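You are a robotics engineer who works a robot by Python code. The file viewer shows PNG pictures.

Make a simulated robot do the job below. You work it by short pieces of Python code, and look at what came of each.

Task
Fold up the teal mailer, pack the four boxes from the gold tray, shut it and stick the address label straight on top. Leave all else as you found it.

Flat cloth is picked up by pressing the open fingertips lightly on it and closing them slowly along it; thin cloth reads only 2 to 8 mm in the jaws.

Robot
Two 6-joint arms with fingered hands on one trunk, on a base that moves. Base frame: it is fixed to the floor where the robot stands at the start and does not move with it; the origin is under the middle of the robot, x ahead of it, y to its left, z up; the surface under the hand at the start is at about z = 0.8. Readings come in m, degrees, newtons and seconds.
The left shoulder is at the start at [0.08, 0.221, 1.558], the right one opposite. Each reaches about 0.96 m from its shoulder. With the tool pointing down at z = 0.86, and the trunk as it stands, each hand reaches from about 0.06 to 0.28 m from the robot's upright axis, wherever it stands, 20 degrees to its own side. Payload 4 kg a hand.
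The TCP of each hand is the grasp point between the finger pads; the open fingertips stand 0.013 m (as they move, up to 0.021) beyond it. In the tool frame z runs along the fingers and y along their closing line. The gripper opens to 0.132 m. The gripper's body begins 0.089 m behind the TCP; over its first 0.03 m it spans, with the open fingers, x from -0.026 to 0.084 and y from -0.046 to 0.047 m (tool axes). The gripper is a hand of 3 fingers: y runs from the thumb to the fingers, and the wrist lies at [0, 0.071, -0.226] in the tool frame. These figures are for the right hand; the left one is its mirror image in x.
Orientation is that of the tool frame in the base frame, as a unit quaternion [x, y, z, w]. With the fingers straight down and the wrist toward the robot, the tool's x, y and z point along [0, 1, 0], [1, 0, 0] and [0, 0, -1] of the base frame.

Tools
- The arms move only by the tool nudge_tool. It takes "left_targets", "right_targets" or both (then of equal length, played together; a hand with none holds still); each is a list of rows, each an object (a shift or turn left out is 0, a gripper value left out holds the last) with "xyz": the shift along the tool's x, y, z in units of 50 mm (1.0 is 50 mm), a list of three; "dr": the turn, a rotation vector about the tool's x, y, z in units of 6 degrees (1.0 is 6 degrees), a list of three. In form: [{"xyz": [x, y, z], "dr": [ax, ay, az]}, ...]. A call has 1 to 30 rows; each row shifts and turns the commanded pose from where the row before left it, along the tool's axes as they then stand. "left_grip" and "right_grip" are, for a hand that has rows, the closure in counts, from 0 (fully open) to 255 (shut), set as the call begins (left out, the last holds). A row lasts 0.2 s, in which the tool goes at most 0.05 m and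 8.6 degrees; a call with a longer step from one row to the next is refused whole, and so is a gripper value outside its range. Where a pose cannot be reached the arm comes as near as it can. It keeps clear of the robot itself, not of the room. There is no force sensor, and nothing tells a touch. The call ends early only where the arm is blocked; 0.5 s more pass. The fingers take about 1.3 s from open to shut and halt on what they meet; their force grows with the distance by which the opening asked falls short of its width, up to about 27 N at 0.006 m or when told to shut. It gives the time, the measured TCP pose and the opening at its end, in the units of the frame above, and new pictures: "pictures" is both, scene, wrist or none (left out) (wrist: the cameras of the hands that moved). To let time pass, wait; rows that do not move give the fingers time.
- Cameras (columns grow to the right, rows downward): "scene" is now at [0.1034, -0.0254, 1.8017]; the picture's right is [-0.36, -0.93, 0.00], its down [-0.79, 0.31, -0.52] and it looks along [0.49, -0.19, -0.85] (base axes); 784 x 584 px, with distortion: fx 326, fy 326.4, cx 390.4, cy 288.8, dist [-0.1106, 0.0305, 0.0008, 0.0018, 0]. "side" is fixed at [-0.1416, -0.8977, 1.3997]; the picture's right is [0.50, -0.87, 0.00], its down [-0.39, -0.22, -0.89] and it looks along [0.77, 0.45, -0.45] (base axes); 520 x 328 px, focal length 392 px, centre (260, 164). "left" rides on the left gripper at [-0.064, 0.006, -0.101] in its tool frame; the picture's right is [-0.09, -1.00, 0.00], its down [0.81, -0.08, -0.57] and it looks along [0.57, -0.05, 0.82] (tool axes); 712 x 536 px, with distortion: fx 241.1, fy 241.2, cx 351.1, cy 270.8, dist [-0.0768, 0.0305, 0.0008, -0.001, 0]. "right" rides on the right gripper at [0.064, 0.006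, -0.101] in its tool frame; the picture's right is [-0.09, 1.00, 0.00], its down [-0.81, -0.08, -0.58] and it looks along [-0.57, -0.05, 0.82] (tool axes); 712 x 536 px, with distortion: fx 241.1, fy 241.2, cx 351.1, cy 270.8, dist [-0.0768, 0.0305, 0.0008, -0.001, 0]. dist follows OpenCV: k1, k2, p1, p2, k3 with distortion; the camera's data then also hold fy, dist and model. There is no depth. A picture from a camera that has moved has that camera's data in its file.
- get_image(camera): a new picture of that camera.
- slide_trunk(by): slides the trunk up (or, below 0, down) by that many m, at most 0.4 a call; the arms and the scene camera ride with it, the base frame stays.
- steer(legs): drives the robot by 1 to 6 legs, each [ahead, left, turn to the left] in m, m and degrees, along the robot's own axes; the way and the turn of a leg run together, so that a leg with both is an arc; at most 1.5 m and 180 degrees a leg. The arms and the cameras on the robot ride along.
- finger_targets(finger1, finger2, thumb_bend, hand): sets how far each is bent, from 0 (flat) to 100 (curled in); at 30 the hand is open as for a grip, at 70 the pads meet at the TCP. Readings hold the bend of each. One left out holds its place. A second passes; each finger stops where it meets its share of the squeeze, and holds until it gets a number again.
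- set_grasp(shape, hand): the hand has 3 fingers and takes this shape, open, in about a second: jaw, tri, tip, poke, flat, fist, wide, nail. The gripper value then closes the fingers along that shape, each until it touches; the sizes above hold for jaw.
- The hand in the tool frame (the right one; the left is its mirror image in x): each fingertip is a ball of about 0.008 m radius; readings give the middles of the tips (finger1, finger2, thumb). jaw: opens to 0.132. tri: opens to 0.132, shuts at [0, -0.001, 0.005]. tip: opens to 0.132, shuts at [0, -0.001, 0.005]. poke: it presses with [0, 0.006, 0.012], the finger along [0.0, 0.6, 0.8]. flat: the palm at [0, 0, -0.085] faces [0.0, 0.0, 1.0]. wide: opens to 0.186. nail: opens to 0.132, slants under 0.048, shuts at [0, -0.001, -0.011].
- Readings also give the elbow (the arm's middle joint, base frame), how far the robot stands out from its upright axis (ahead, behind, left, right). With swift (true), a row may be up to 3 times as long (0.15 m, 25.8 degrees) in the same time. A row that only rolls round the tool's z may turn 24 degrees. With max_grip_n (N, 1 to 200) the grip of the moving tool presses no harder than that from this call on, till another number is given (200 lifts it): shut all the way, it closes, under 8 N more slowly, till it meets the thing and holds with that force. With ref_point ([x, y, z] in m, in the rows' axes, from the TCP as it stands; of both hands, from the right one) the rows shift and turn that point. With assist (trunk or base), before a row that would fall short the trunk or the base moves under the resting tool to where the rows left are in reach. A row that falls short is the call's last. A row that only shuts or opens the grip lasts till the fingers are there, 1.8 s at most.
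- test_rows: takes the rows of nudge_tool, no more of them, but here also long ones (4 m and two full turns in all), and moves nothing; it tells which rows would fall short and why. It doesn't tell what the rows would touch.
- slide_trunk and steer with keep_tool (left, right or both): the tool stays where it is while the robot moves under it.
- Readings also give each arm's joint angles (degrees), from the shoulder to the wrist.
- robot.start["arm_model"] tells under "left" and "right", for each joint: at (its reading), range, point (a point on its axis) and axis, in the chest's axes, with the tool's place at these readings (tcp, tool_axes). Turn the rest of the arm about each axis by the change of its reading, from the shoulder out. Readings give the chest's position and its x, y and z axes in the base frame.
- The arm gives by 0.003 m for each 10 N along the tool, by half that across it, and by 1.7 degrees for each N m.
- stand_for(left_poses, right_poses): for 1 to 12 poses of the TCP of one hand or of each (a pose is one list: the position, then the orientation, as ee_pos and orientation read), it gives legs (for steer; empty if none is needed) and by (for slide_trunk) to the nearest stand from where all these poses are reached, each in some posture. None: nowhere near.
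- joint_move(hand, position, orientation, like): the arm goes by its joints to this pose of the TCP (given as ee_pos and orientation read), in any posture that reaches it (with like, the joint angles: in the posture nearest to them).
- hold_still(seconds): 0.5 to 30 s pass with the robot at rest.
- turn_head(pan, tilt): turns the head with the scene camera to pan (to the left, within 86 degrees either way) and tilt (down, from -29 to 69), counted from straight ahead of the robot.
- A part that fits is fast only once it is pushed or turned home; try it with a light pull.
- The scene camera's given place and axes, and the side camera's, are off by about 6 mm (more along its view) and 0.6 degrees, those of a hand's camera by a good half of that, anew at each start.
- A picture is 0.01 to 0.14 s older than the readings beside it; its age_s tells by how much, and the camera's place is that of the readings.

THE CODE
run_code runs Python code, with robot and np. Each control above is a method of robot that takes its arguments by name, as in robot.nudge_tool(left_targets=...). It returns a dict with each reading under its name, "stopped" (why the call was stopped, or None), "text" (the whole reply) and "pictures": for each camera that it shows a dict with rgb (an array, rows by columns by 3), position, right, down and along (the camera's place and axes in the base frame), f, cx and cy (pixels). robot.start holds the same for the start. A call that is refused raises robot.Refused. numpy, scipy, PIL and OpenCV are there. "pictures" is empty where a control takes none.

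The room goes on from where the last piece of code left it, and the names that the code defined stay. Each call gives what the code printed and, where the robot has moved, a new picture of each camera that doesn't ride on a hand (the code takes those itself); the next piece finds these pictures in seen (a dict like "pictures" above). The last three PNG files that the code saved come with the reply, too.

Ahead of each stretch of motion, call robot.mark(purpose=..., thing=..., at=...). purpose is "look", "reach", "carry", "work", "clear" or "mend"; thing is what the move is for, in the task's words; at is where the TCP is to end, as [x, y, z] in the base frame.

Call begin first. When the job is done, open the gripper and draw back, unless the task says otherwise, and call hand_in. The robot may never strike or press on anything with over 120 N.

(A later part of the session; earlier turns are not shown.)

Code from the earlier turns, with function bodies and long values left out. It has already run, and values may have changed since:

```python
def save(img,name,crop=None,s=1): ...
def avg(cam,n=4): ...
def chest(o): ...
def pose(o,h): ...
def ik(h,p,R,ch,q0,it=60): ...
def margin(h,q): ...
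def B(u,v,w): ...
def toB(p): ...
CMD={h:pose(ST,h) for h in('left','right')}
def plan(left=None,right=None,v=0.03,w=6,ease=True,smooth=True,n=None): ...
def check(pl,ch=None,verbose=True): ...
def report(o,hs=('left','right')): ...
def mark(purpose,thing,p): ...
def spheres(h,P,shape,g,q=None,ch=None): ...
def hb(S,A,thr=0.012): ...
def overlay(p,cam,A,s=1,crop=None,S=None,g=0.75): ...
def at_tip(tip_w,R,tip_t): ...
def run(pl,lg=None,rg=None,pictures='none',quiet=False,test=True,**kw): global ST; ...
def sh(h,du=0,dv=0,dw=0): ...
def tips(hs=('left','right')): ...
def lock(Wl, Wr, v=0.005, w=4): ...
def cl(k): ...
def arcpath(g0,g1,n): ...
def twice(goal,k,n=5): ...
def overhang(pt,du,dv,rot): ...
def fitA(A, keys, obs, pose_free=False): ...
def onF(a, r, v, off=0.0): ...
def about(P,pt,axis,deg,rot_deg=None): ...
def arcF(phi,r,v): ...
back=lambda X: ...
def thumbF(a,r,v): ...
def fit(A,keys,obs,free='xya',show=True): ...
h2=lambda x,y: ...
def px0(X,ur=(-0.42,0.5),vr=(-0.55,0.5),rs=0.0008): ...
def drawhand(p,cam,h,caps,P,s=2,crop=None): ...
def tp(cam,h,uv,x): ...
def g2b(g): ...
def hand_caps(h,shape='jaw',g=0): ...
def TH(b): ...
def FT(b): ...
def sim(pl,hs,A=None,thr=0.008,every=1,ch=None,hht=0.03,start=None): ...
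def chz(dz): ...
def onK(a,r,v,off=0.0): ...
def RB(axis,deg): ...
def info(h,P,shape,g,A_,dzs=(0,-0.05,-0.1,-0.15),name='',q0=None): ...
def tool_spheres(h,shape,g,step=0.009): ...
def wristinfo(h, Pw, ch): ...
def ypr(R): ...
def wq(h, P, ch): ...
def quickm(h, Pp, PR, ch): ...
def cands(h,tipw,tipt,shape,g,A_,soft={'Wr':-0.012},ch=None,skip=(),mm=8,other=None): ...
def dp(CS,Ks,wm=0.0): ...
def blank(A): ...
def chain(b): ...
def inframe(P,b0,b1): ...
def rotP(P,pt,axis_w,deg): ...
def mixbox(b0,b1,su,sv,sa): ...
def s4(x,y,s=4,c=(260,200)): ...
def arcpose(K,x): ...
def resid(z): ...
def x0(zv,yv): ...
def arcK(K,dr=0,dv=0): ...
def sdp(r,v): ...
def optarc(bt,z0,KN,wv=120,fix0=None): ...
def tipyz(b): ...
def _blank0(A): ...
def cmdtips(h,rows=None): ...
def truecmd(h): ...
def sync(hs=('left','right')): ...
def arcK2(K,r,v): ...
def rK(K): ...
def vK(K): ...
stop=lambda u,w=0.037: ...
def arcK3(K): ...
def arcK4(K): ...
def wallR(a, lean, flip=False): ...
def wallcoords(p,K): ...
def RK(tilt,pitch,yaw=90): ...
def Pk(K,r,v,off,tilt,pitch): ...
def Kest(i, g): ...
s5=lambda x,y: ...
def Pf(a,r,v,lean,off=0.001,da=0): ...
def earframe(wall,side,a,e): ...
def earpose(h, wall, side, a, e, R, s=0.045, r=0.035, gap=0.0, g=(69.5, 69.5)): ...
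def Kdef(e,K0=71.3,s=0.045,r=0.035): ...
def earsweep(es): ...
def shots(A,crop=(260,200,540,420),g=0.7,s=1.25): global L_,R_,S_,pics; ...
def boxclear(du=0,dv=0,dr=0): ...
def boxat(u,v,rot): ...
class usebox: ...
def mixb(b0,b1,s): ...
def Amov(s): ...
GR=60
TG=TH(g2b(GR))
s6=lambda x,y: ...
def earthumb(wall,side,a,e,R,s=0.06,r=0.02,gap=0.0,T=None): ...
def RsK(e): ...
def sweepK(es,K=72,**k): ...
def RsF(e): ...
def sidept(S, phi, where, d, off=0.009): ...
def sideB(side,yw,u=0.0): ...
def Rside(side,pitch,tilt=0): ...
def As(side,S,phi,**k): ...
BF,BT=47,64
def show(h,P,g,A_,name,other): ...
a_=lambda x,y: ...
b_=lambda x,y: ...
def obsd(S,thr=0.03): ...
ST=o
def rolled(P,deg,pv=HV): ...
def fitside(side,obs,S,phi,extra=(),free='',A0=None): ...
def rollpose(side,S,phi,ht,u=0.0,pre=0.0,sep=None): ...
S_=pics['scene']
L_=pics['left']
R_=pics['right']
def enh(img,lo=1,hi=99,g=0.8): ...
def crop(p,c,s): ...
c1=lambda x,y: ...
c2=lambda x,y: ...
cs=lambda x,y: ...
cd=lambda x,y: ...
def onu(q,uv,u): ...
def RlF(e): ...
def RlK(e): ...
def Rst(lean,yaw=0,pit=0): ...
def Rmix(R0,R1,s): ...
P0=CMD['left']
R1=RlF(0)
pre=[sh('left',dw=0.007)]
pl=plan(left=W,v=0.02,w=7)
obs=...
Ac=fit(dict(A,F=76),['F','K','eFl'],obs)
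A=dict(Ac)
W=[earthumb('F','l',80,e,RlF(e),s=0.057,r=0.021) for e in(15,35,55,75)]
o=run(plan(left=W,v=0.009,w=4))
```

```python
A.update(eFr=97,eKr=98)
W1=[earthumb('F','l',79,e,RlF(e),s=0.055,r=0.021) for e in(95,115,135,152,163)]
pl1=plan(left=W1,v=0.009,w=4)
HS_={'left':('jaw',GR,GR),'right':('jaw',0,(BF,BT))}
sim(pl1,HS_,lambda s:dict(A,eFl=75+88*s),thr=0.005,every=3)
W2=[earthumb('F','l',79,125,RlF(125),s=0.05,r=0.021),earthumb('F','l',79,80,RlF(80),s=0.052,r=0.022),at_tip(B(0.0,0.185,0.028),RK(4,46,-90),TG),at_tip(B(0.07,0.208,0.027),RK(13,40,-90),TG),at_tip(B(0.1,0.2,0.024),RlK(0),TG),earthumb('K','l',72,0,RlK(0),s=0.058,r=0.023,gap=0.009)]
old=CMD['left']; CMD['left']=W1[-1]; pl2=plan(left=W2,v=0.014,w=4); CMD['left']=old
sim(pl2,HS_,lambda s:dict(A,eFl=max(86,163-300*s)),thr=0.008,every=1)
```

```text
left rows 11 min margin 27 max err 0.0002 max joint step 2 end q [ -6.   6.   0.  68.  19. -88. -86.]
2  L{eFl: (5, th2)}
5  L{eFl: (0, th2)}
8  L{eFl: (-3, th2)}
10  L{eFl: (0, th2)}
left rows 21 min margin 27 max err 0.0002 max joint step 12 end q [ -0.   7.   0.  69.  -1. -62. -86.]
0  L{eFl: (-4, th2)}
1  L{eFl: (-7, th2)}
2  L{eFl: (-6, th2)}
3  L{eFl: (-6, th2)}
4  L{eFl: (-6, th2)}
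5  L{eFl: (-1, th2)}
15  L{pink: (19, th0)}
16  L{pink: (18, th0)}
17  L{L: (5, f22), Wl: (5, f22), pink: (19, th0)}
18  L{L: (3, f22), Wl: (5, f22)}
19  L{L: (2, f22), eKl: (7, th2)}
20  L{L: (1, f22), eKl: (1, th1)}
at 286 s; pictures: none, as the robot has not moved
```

```python
def RlK(e): return RK(np.interp(e,[0,50,140],[17,8,0]),np.interp(e,[0,60,160],[42,46,54]),np.interp(e,[0,130,160],[-90,-90,-82]))
mark('work','teal mailer: fold the front left ear in',W1[-1][0]); o=run(pl1); pL=avg('left',2)
W2[3:]=[at_tip(B(0.07,0.207,0.027),RK(15,41,-90),TG),at_tip(B(0.1,0.2,0.024),RlK(0),TG),earthumb('K','l',72,0,RlK(0),s=0.058,r=0.023,gap=0.010)]
mark('reach','teal mailer: rear left ear',W2[-1][0]); o=run(plan(left=W2,v=0.014,w=4))
A.update(eFl=86)
W=[earthumb('K','l',72,e,RlK(e),s=0.058,r=0.021) for e in(12,30,50,70)]
mark('work','teal mailer: fold the rear left ear in',W[-1][0]); o=run(plan(left=W,v=0.009,w=4)); report(o)
shots(dict(A,eKl=70),(260,170,540,420)); tips(); save(overlay(pL,'left',dict(A,eFl=163),1.5),'c.png')
```

```text
left box [-0.0438  0.0334  0.0751] err mm [ 2.2 -0.3 -0.3] deg 0.5 w 0.1019 bend [39.0, 40.0, 39.0]
left box [0.0909 0.132  0.0565] err mm [ 0.2  2.  -0.1] deg 0.2 w 0.1016 bend [39.0, 40.0, 39.0]
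left box [0.0298 0.1045 0.0823] err mm [-0.7  0.5  0.9] deg 0.2 w 0.1011 bend [39.0, 40.0, 39.0]
left box [0.0298 0.1045 0.0823] err mm [-0.7  0.5  0.9] deg 0.2 w 0.1011 bend [39.0, 40.0, 39.0]
right box [-0.0034 -0.1236  0.0661] err mm [-0.5 -0.7  3.1] deg 1.0 w 0.0526 bend [48.0, 47.0, 63.0]
   left tipsB [[0.0139, 0.0614, 0.12], [0.0375, 0.0613, 0.1215], [0.0355, 0.1422, 0.0355]] tool [[-0.0117, 0.0581, 0.0046], [0.0119, 0.0574, 0.0053], [0.0005, -0.0601, 0.0047]]
   right tipsB [[-0.0151, -0.0841, 0.088], [0.0091, -0.0841, 0.0891], [-0.0031, -0.1391, 0.049]] tool [[0.0121, 0.0448, 0.005], [-0.0121, 0.0457, 0.0042], [-0.0005, -0.0225, 0.0049]]
at 296 s; pictures: scene, side, a.png, b.png, c.png
```

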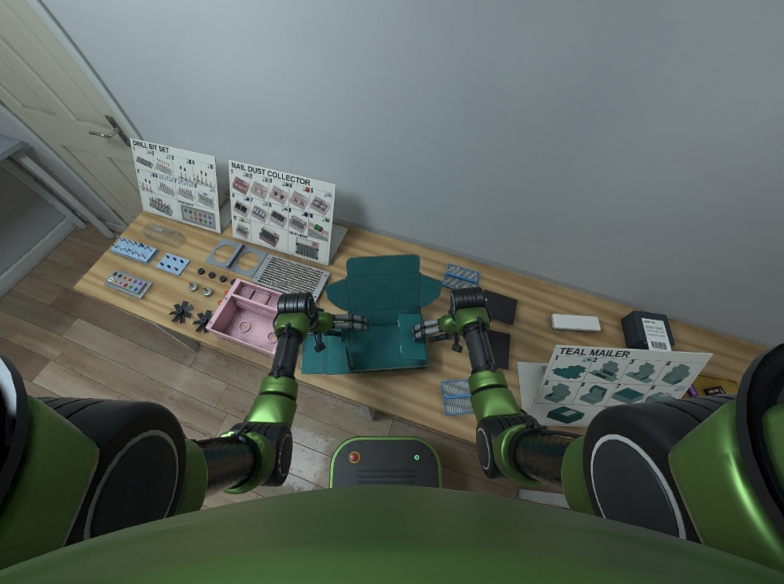

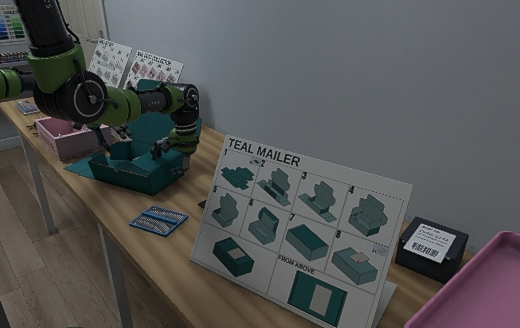

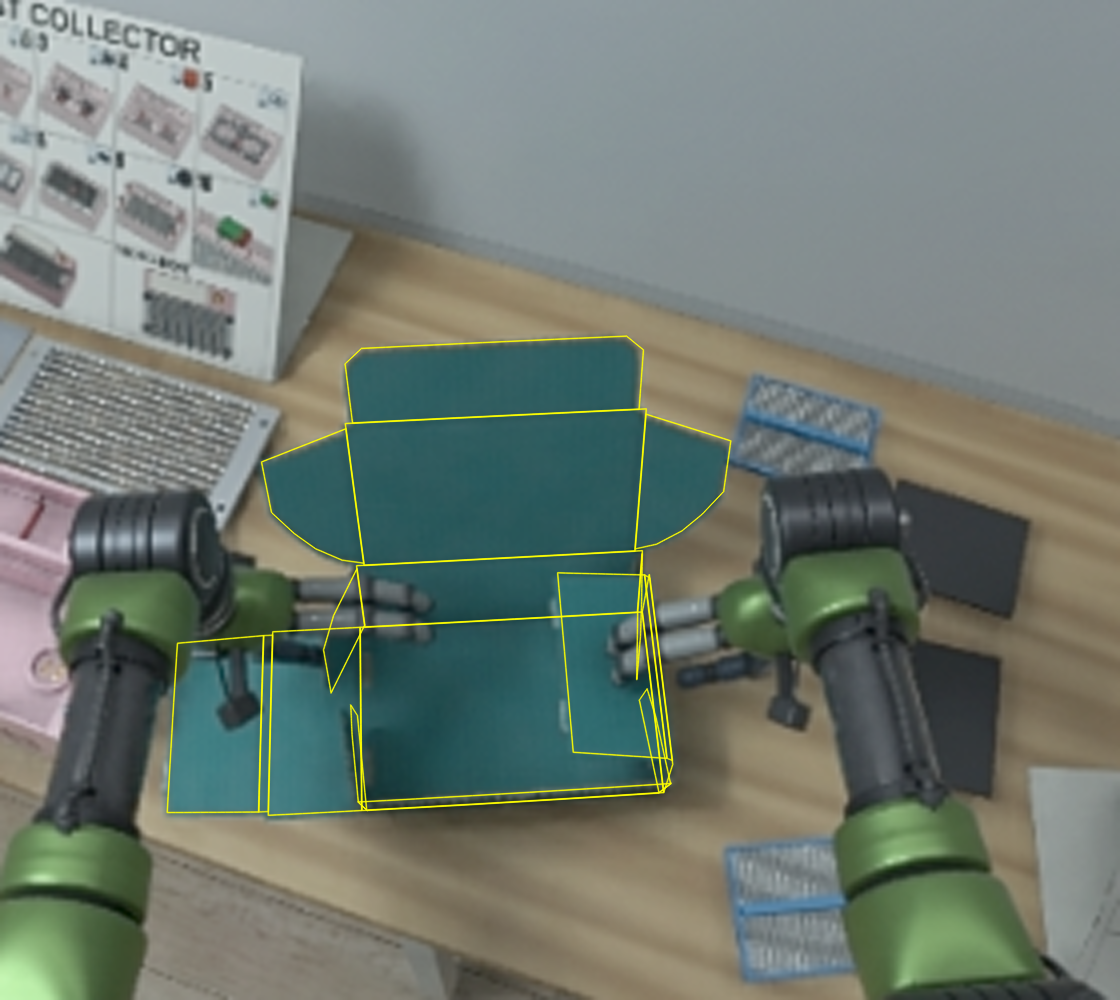

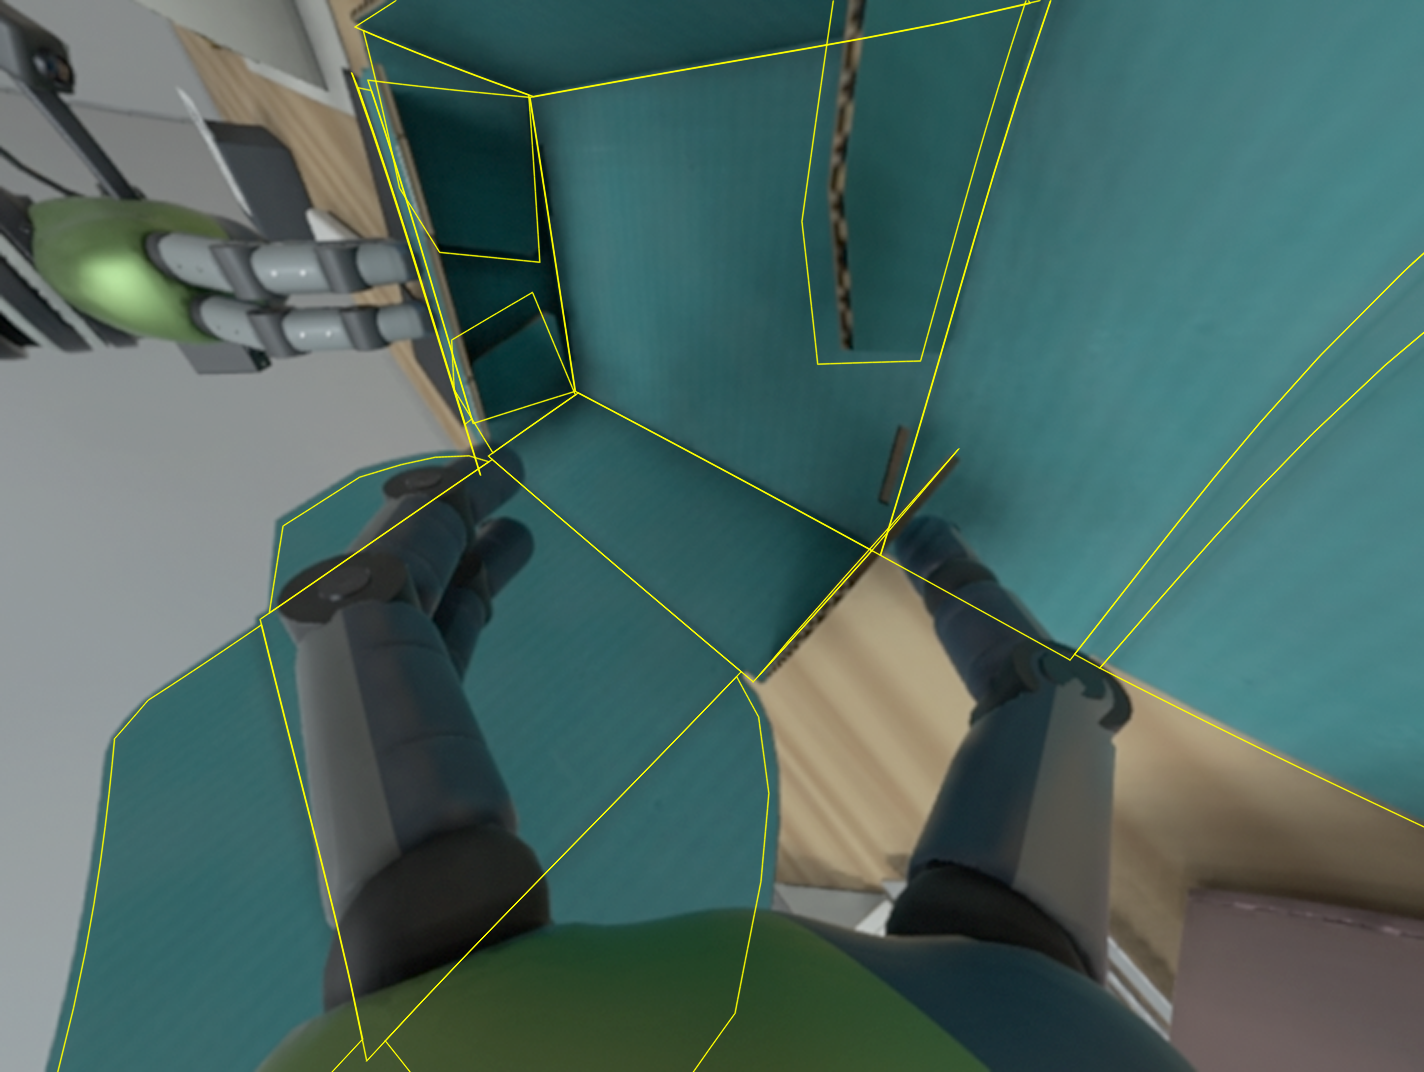

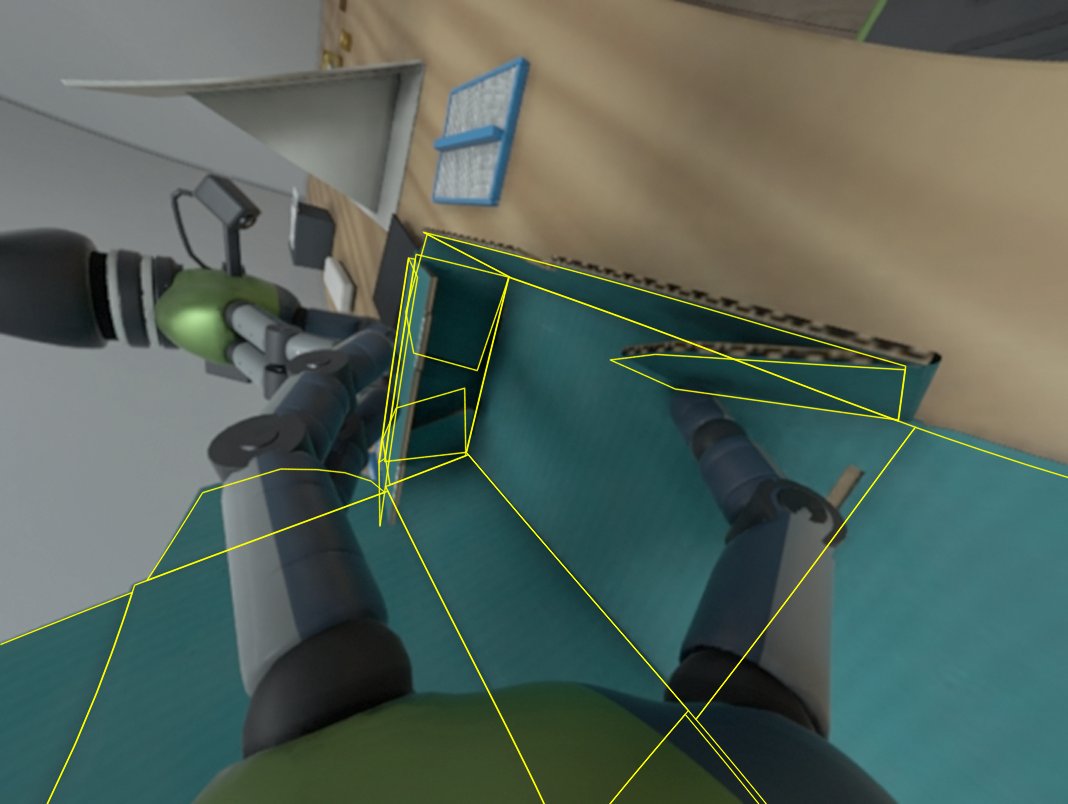

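```python
A.update(eFl=83)
W1=[earthumb('K','l',72,e,RlK(e),s=0.055,r=0.02) for e in(90,110,130,150,165)]
pl1=plan(left=W1,v=0.009,w=4); sim(pl1,HS_,lambda s:dict(A,eKl=70+95*s),thr=0.005,every=3)
o=run(pl1); pL=avg('left',2); save(overlay(pL,'left',dict(A,eKl=165),1.5),'c.png')
RS_=Rst(-50,5,0); Rk=RlK(100)
W2=[earthumb('K','l',72,125,RlK(125),s=0.05,r=0.021),earthumb('K','l',72,80,RlK(80),s=0.052,r=0.022),(B(0.018,0.15,0.088),Rmix(Rk,RS_,0.3)),(B(0.012,0.16,0.08),Rmix(Rk,RS_,0.7)),(B(0.011,0.145,0.062),RS_)]
pl2=plan(left=W2,v=0.016,w=7)
sim(pl2,HS_,lambda s:dict(A,eKl=max(85,165-300*s)),thr=0.012,every=1)
```

```text
left rows 12 min margin 39 max err 0.0002 max joint step 2 end q [ -7.  10.   0.  65.  14. -71. -76.]
2  L{eKl: (3, th2)}
5  L{eKl: (-2, th2)}
8  L{eKl: (-5, th2)}
11  L{eKl: (0, th2)}
left box [0.0669 0.0314 0.0748] err mm [ 0.1  0.1 -1.5] deg 0.2 w 0.1001 bend [39.0, 40.0, 40.0]
left rows 22 min margin 5 max err 0.0002 max joint step 5 end q [  14.   21.    0.   37.   34. -109.  -29.]
0  L{eKl: (-4, th2)}
1  L{eKl: (-6, th2)}
2  L{eKl: (-8, th2)}
3  L{eKl: (-8, th2)}
4  L{eKl: (-5, th2)}
5  L{eKl: (1, th2)}
21  L{eFl: (10, th2)}
at 299 s; pictures: scene, side, c.png
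```

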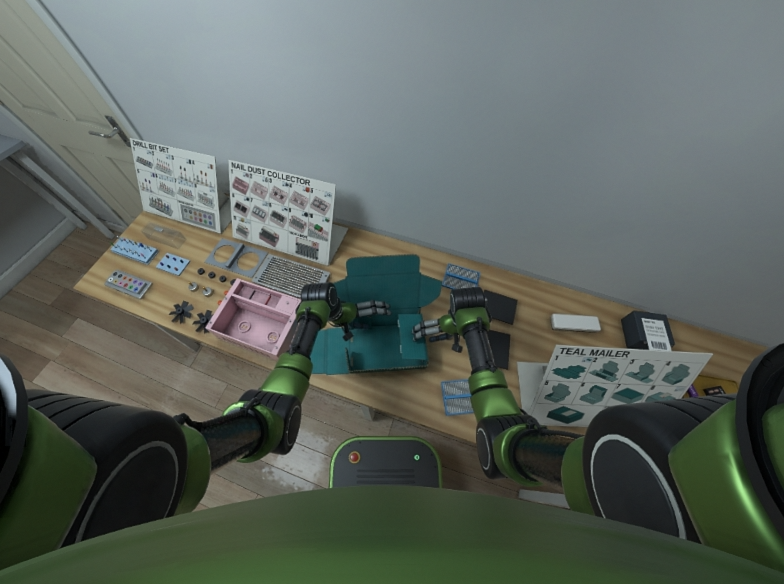

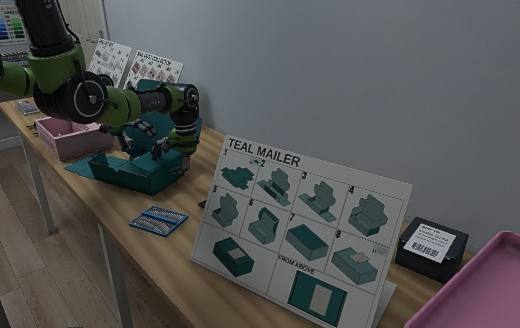

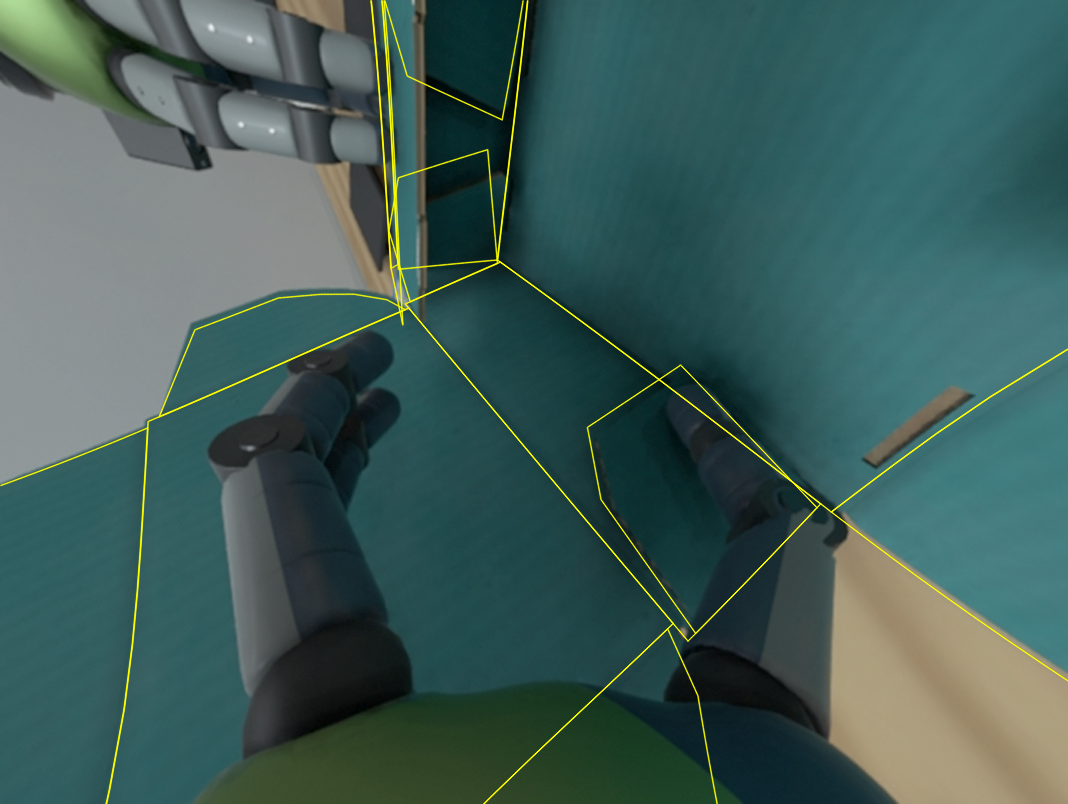

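```python
A.update(eKl=83); Au=dict(A,F=90,K=90)
for lean,yaw,pit in((-50,4,4),(-50,4,7),(-47,3,5),(-47,0,7)):
    R=Rst(lean,yaw,pit); out=[]
    for nm,p,b,A_ in(('pre',(0.009,0.14,0.06),0,A),('touch',(0.007,0.10,0.028),0,A),('fin',(0.001,0.09,0.024),0,Au),('fin8',(0.001,0.09,0.024),8,Au)):
        P=(B(*p),R); q,e=ik('left',*P,chest(ST),np.array([14,21,0,37,34,-109,-29.]),300); S=spheres('left',P,'jaw',(b,b),q)
        print(lean,yaw,pit,nm,int(margin('left',q)),q[[3,5]].round(0),str(hb(S,A_,0.012)).replace("'",""),obsd(S),toB(P[0]+P[1]@FT(b)).round(3),toB(P[0]+P[1]@TH(b)).round(3))
```

```text
-50 4 4 pre 6 [  43. -108.] {Wl: (4, f12)} {} [0.109 0.157 0.075] [-0.095  0.143  0.062]
-50 4 4 touch 18 [ 24. -96.] {F: (-1, th2), K: (-1, f12), L: (7, f12), eFl: (-1, th2), eKl: (-1, f12), Wl: (3, f11)} {} [0.107 0.117 0.043] [-0.097  0.103  0.03 ]
-50 4 4 fin 19 [ 25. -96.] {F: (3, th1), K: (0, f11), L: (6, f11), eFl: (3, th1), eKl: (0, f11), Wl: (0, f11)} {} [0.101 0.107 0.039] [-0.103  0.093  0.026]
-50 4 4 fin8 19 [ 25. -96.] {F: (-2, th1), K: (-6, f11), L: (4, f11), eFl: (-2, th1), eKl: (-6, f11), Wl: (3, f11)} {} [0.095 0.102 0.035] [-0.096  0.09   0.023]
-50 4 7 pre 7 [  47. -107.] {Wl: (1, f12)} {} [0.108 0.157 0.081] [-0.095  0.143  0.056]
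-50 4 7 touch 18 [ 32. -97.] {F: (0, th1), K: (-4, f12), L: (3, f12), eFl: (0, th1), eKl: (-4, f12), Wl: (1, f11)} {} [0.106 0.117 0.049] [-0.097  0.103  0.024]
-50 4 7 fin 19 [ 33. -96.] {F: (4, th1), K: (-2, f11), L: (4, f11), eFl: (4, th1), eKl: (-2, f11), Wl: (-3, f11)} {} [0.1   0.107 0.045] [-0.103  0.093  0.02 ]
-50 4 7 fin8 19 [ 33. -96.] {F: (-1, th1), K: (-7, f11), L: (1, f11), eFl: (-1, th1), eKl: (-7, f11), Wl: (0, f11), table: (10, th2)} {} [0.094 0.102 0.04 ] [-0.095  0.09   0.018]
-47 3 5 pre 6 [  47. -109.] {Wl: (1, f12)} {} [0.109 0.155 0.078] [-0.095  0.145  0.061]
-47 3 5 touch 16 [ 33. -98.] {F: (0, th2), K: (-4, f12), L: (3, f12), eFl: (0, th2), eKl: (-4, f12), Wl: (0, f11)} {} [0.107 0.115 0.046] [-0.097  0.105  0.029]
-47 3 5 fin 17 [ 34. -97.] {F: (3, th1), K: (-3, f11), L: (3, f11), eFl: (3, th1), eKl: (-3, f11), Wl: (-4, f11)} {} [0.101 0.105 0.042] [-0.103  0.095  0.025]
-47 3 5 fin8 17 [ 34. -97.] {F: (-2, th1), K: (-7, f11), L: (0, f11), eFl: (-2, th1), eKl: (-7, f11), Wl: (-1, f11)} {} [0.095 0.1   0.037] [-0.095  0.091  0.021]
-47 0 7 pre 6 [  47. -108.] {Wl: (-5, f12)} {} [0.109 0.15  0.081] [-0.095  0.15   0.057]
-47 0 7 touch 16 [ 33. -98.] {F: (2, th2), K: (-8, f12), L: (-3, f12), eFl: (2, th2), eKl: (-6, f12), Wl: (-3, f11)} {} [0.107 0.11  0.049] [-0.097  0.11   0.025]
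-47 0 7 fin 17 [ 34. -97.] {F: (5, th1), K: (-6, f11), L: (-1, f11), eFl: (5, th1), eKl: (-4, f11), Wl: (-7, f11)} {} [0.101 0.1   0.045] [-0.103  0.1    0.021]
-47 0 7 fin8 17 [ 34. -97.] {F: (0, th1), K: (-9, f11), L: (-4, f11), eFl: (0, th1), eKl: (-9, f11), Wl: (-4, f11), table: (10, th2)} {} [0.095 0.095 0.041] [-0.095  0.096  0.018]
at 299 s; pictures: none, as the robot has not moved
```

```python
RS_=Rst(-50,4,3.5)
W2=[earthumb('K','l',72,125,RlK(125),s=0.05,r=0.021),earthumb('K','l',72,80,RlK(80),s=0.052,r=0.022),(B(0.018,0.15,0.086),Rmix(Rk,RS_,0.3)),(B(0.011,0.158,0.07),Rmix(Rk,RS_,0.7)),(B(0.008,0.145,0.05),RS_)]
pl2=plan(left=W2,v=0.016,w=7)
sim({'left':pl2['left']},HS_,lambda s:dict(A,eKl=83),thr=0.008,every=2)
for b in(39,25,12,0): S=spheres('left',W2[-1],'jaw',(b,b)); print(b,hb(S,A,0.02),obsd(S))
```

```text
left rows 21 min margin 8 max err 0.0002 max joint step 5 end q [  14.   20.    0.   37.   33. -106.  -32.]
1  L{eKl: (-8, th1)}
3  L{eKl: (-9, th1)}
5  L{eKl: (1, th2)}
39 {'eFl': (12, 'th2'), 'eKl': (13, 'f12')} {}
25 {'eFl': (15, 'th2'), 'eKl': (18, 'f12'), 'Wl': (19, 'f12')} {}
12 {'Wl': (15, 'f12')} {}
0 {'Wl': (15, 'f12')} {}
at 299 s; pictures: none, as the robot has not moved
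```

```python
mark('reach','teal mailer: front and back walls, to hold them upright',W2[-1][0])
o=run(pl2)
o=robot.finger_targets(finger1=0,finger2=0,thumb_bend=0,hand='left'); ST=o; report(o)
shots(A,(260,170,540,420)); tips()
```

```text
left box [0.0081 0.1442 0.0494] err mm [ 0.1 -0.8 -0.6] deg 0.4 w 0.1017 bend [39.0, 40.0, 39.0]
left box [0.0081 0.1441 0.0494] err mm [ 0.1 -0.9 -0.6] deg 0.4 w 0.1895 bend [4.0, 4.0, 4.0]
right box [-0.0034 -0.1235  0.0659] err mm [-0.5 -0.6  2.9] deg 1.0 w 0.0527 bend [48.0, 47.0, 63.0]
   left tipsB [[0.1064, 0.1503, 0.0707], [0.1072, 0.1662, 0.052], [-0.0971, 0.1484, 0.0528]] tool [[-0.0124, 0.0995, -0.01], [0.0121, 0.1004, -0.01], [0.0003, -0.1043, -0.0145]]
   right tipsB [[-0.0151, -0.084, 0.0878], [0.0091, -0.084, 0.0889], [-0.0031, -0.139, 0.0488]] tool [[0.0121, 0.0448, 0.005], [-0.0121, 0.0457, 0.0042], [-0.0005, -0.0225, 0.0049]]
at 305 s; pictures: scene, side, a.png, b.png, c.png
```

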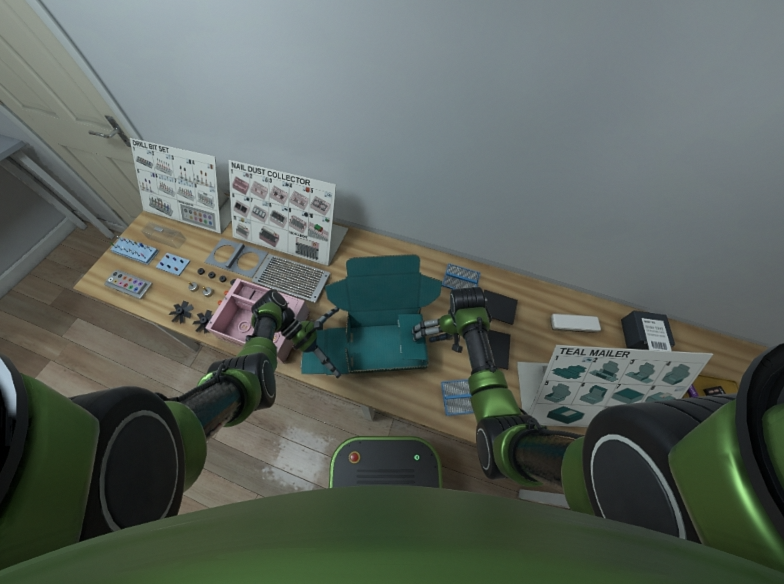

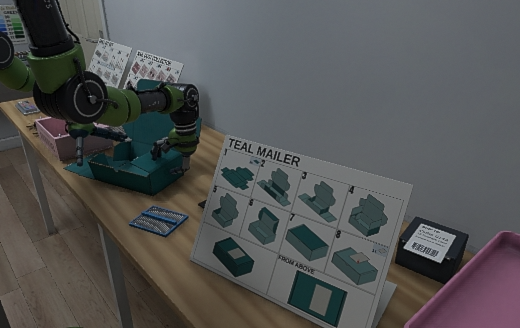

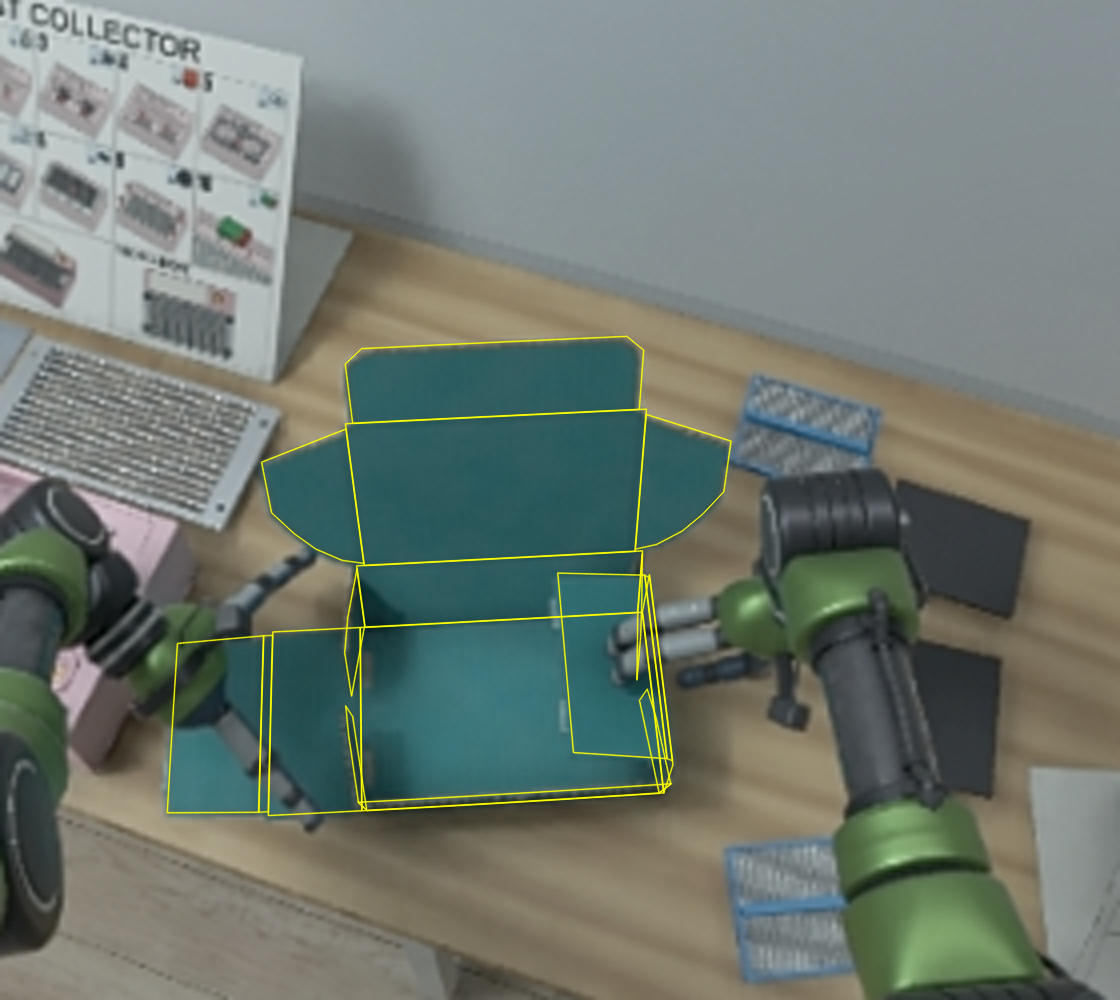

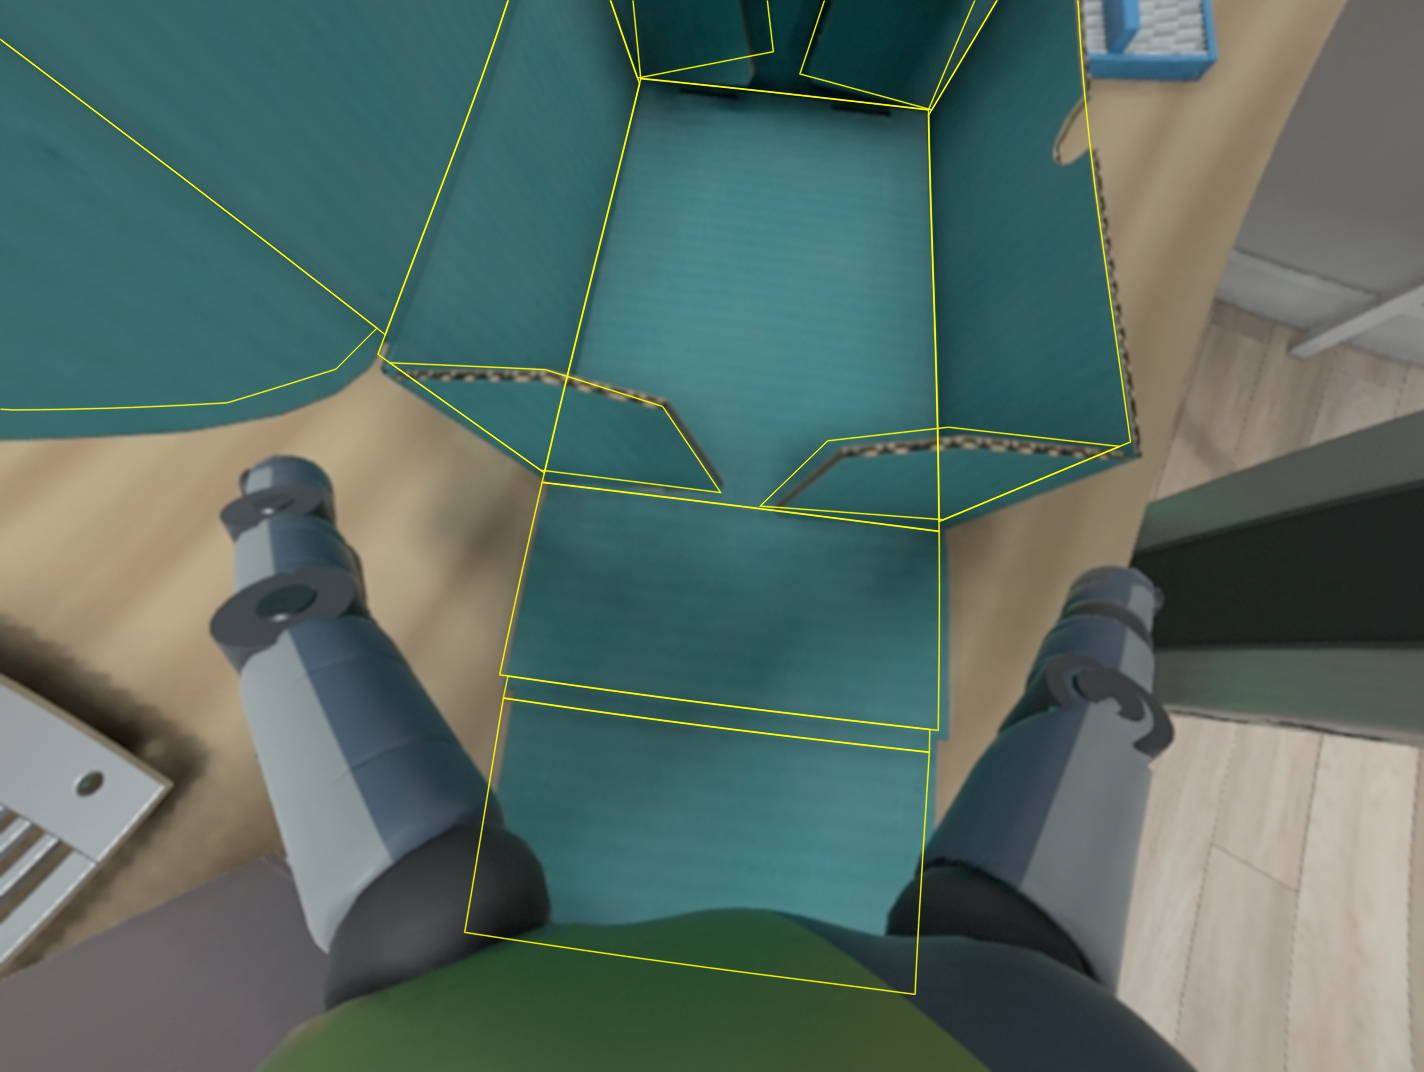

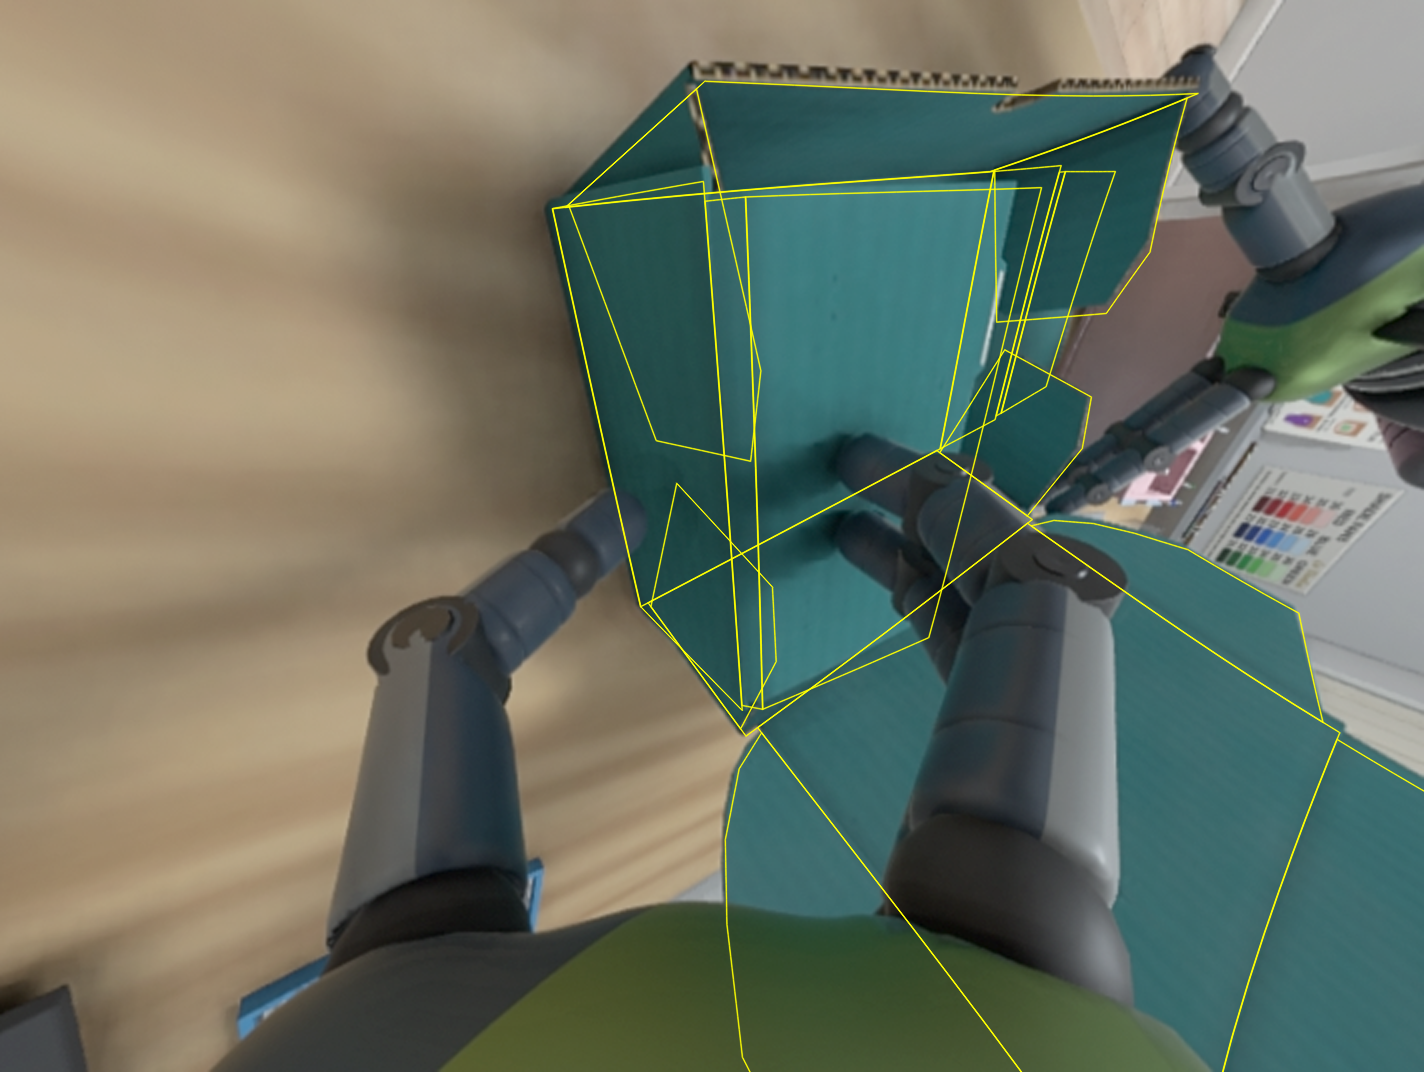

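```python
TS=np.array([0,-0.0225,0.0049]); FS=np.array([0,0.0455,0.005]); SEP=0.068
mark('work','teal mailer: hold front and back walls upright',B(0,0.09,0.023))
o=run(plan(left=[(B(0.0065,0.118,0.034),RS_),(B(0.0055,0.103,0.027),RS_)],v=0.009)); tips(('left',))
P,d,p=rollpose('r',89.5,60,0.056); print(d,p)
P1=(0.35*P[0]+0.65*CMD['right'][0]+[0,0,0.005],Rmix(CMD['right'][1],P[1],0.5))
pl=lock([CMD['left'],(B(0.003,0.096,0.025),RS_),(B(-0.001,0.088,0.023),RS_)],[P1,P,P],v=0.004,w=2.5)
check(pl); o=run(pl); report(o)
shots(As('r',90,60,F=88,K=88,eFr=90,eKr=90),(260,170,540,420)); tips()
```

```text
left box [0.0038 0.1049 0.0287] err mm [-1.7  1.9  1.7] deg 1.0 w 0.192 bend [0.0, 0.0, 5.0]
   left tipsB [[0.1062, 0.1138, 0.0525], [0.1065, 0.1283, 0.0325], [-0.1, 0.1095, 0.0323]] tool [[-0.012, 0.1039, -0.0143], [0.0126, 0.1039, -0.0125], [-0.0004, -0.1031, -0.0138]]
0.03826086956521739 49.95513810118993
left rows 11 min margin 19 max err 0.0001 max joint step 3 end q [  6.  23.   0.  25.  37. -96. -32.]
right rows 11 min margin 34 max err 0.0002 max joint step 2 end q [   4.    5.    0.   72.   10.  -79. -100.]
left box [0.0001 0.0921 0.0229] err mm [ 1.1  4.1 -0.1] deg 0.6 w 0.1953 bend [0.0, 0.0, 0.0]
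right box [ 0.0005 -0.121   0.0754] err mm [ 0.5 -0.9  0.1] deg 0.4 w 0.0478 bend [52.0, 47.0, 62.0]
left box [0.0001 0.0921 0.0229] err mm [ 1.1  4.1 -0.1] deg 0.6 w 0.1953 bend [0.0, 0.0, 0.0]
right box [ 0.0005 -0.121   0.0754] err mm [ 0.5 -0.9  0.1] deg 0.4 w 0.0478 bend [52.0, 47.0, 62.0]
   left tipsB [[0.1044, 0.1055, 0.0474], [0.1023, 0.1175, 0.0268], [-0.1045, 0.0964, 0.0272]] tool [[-0.0109, 0.1062, -0.0162], [0.0126, 0.1039, -0.0125], [0.0, -0.1036, -0.0157]]
   right tipsB [[-0.0113, -0.0932, 0.1003], [0.0128, -0.0883, 0.1075], [0.001, -0.1336, 0.0526]] tool [[0.012, 0.0369, 0.005], [-0.0121, 0.0457, 0.0042], [-0.0005, -0.0255, 0.0051]]
at 312 s; pictures: scene, side, a.png, b.png, c.png
```

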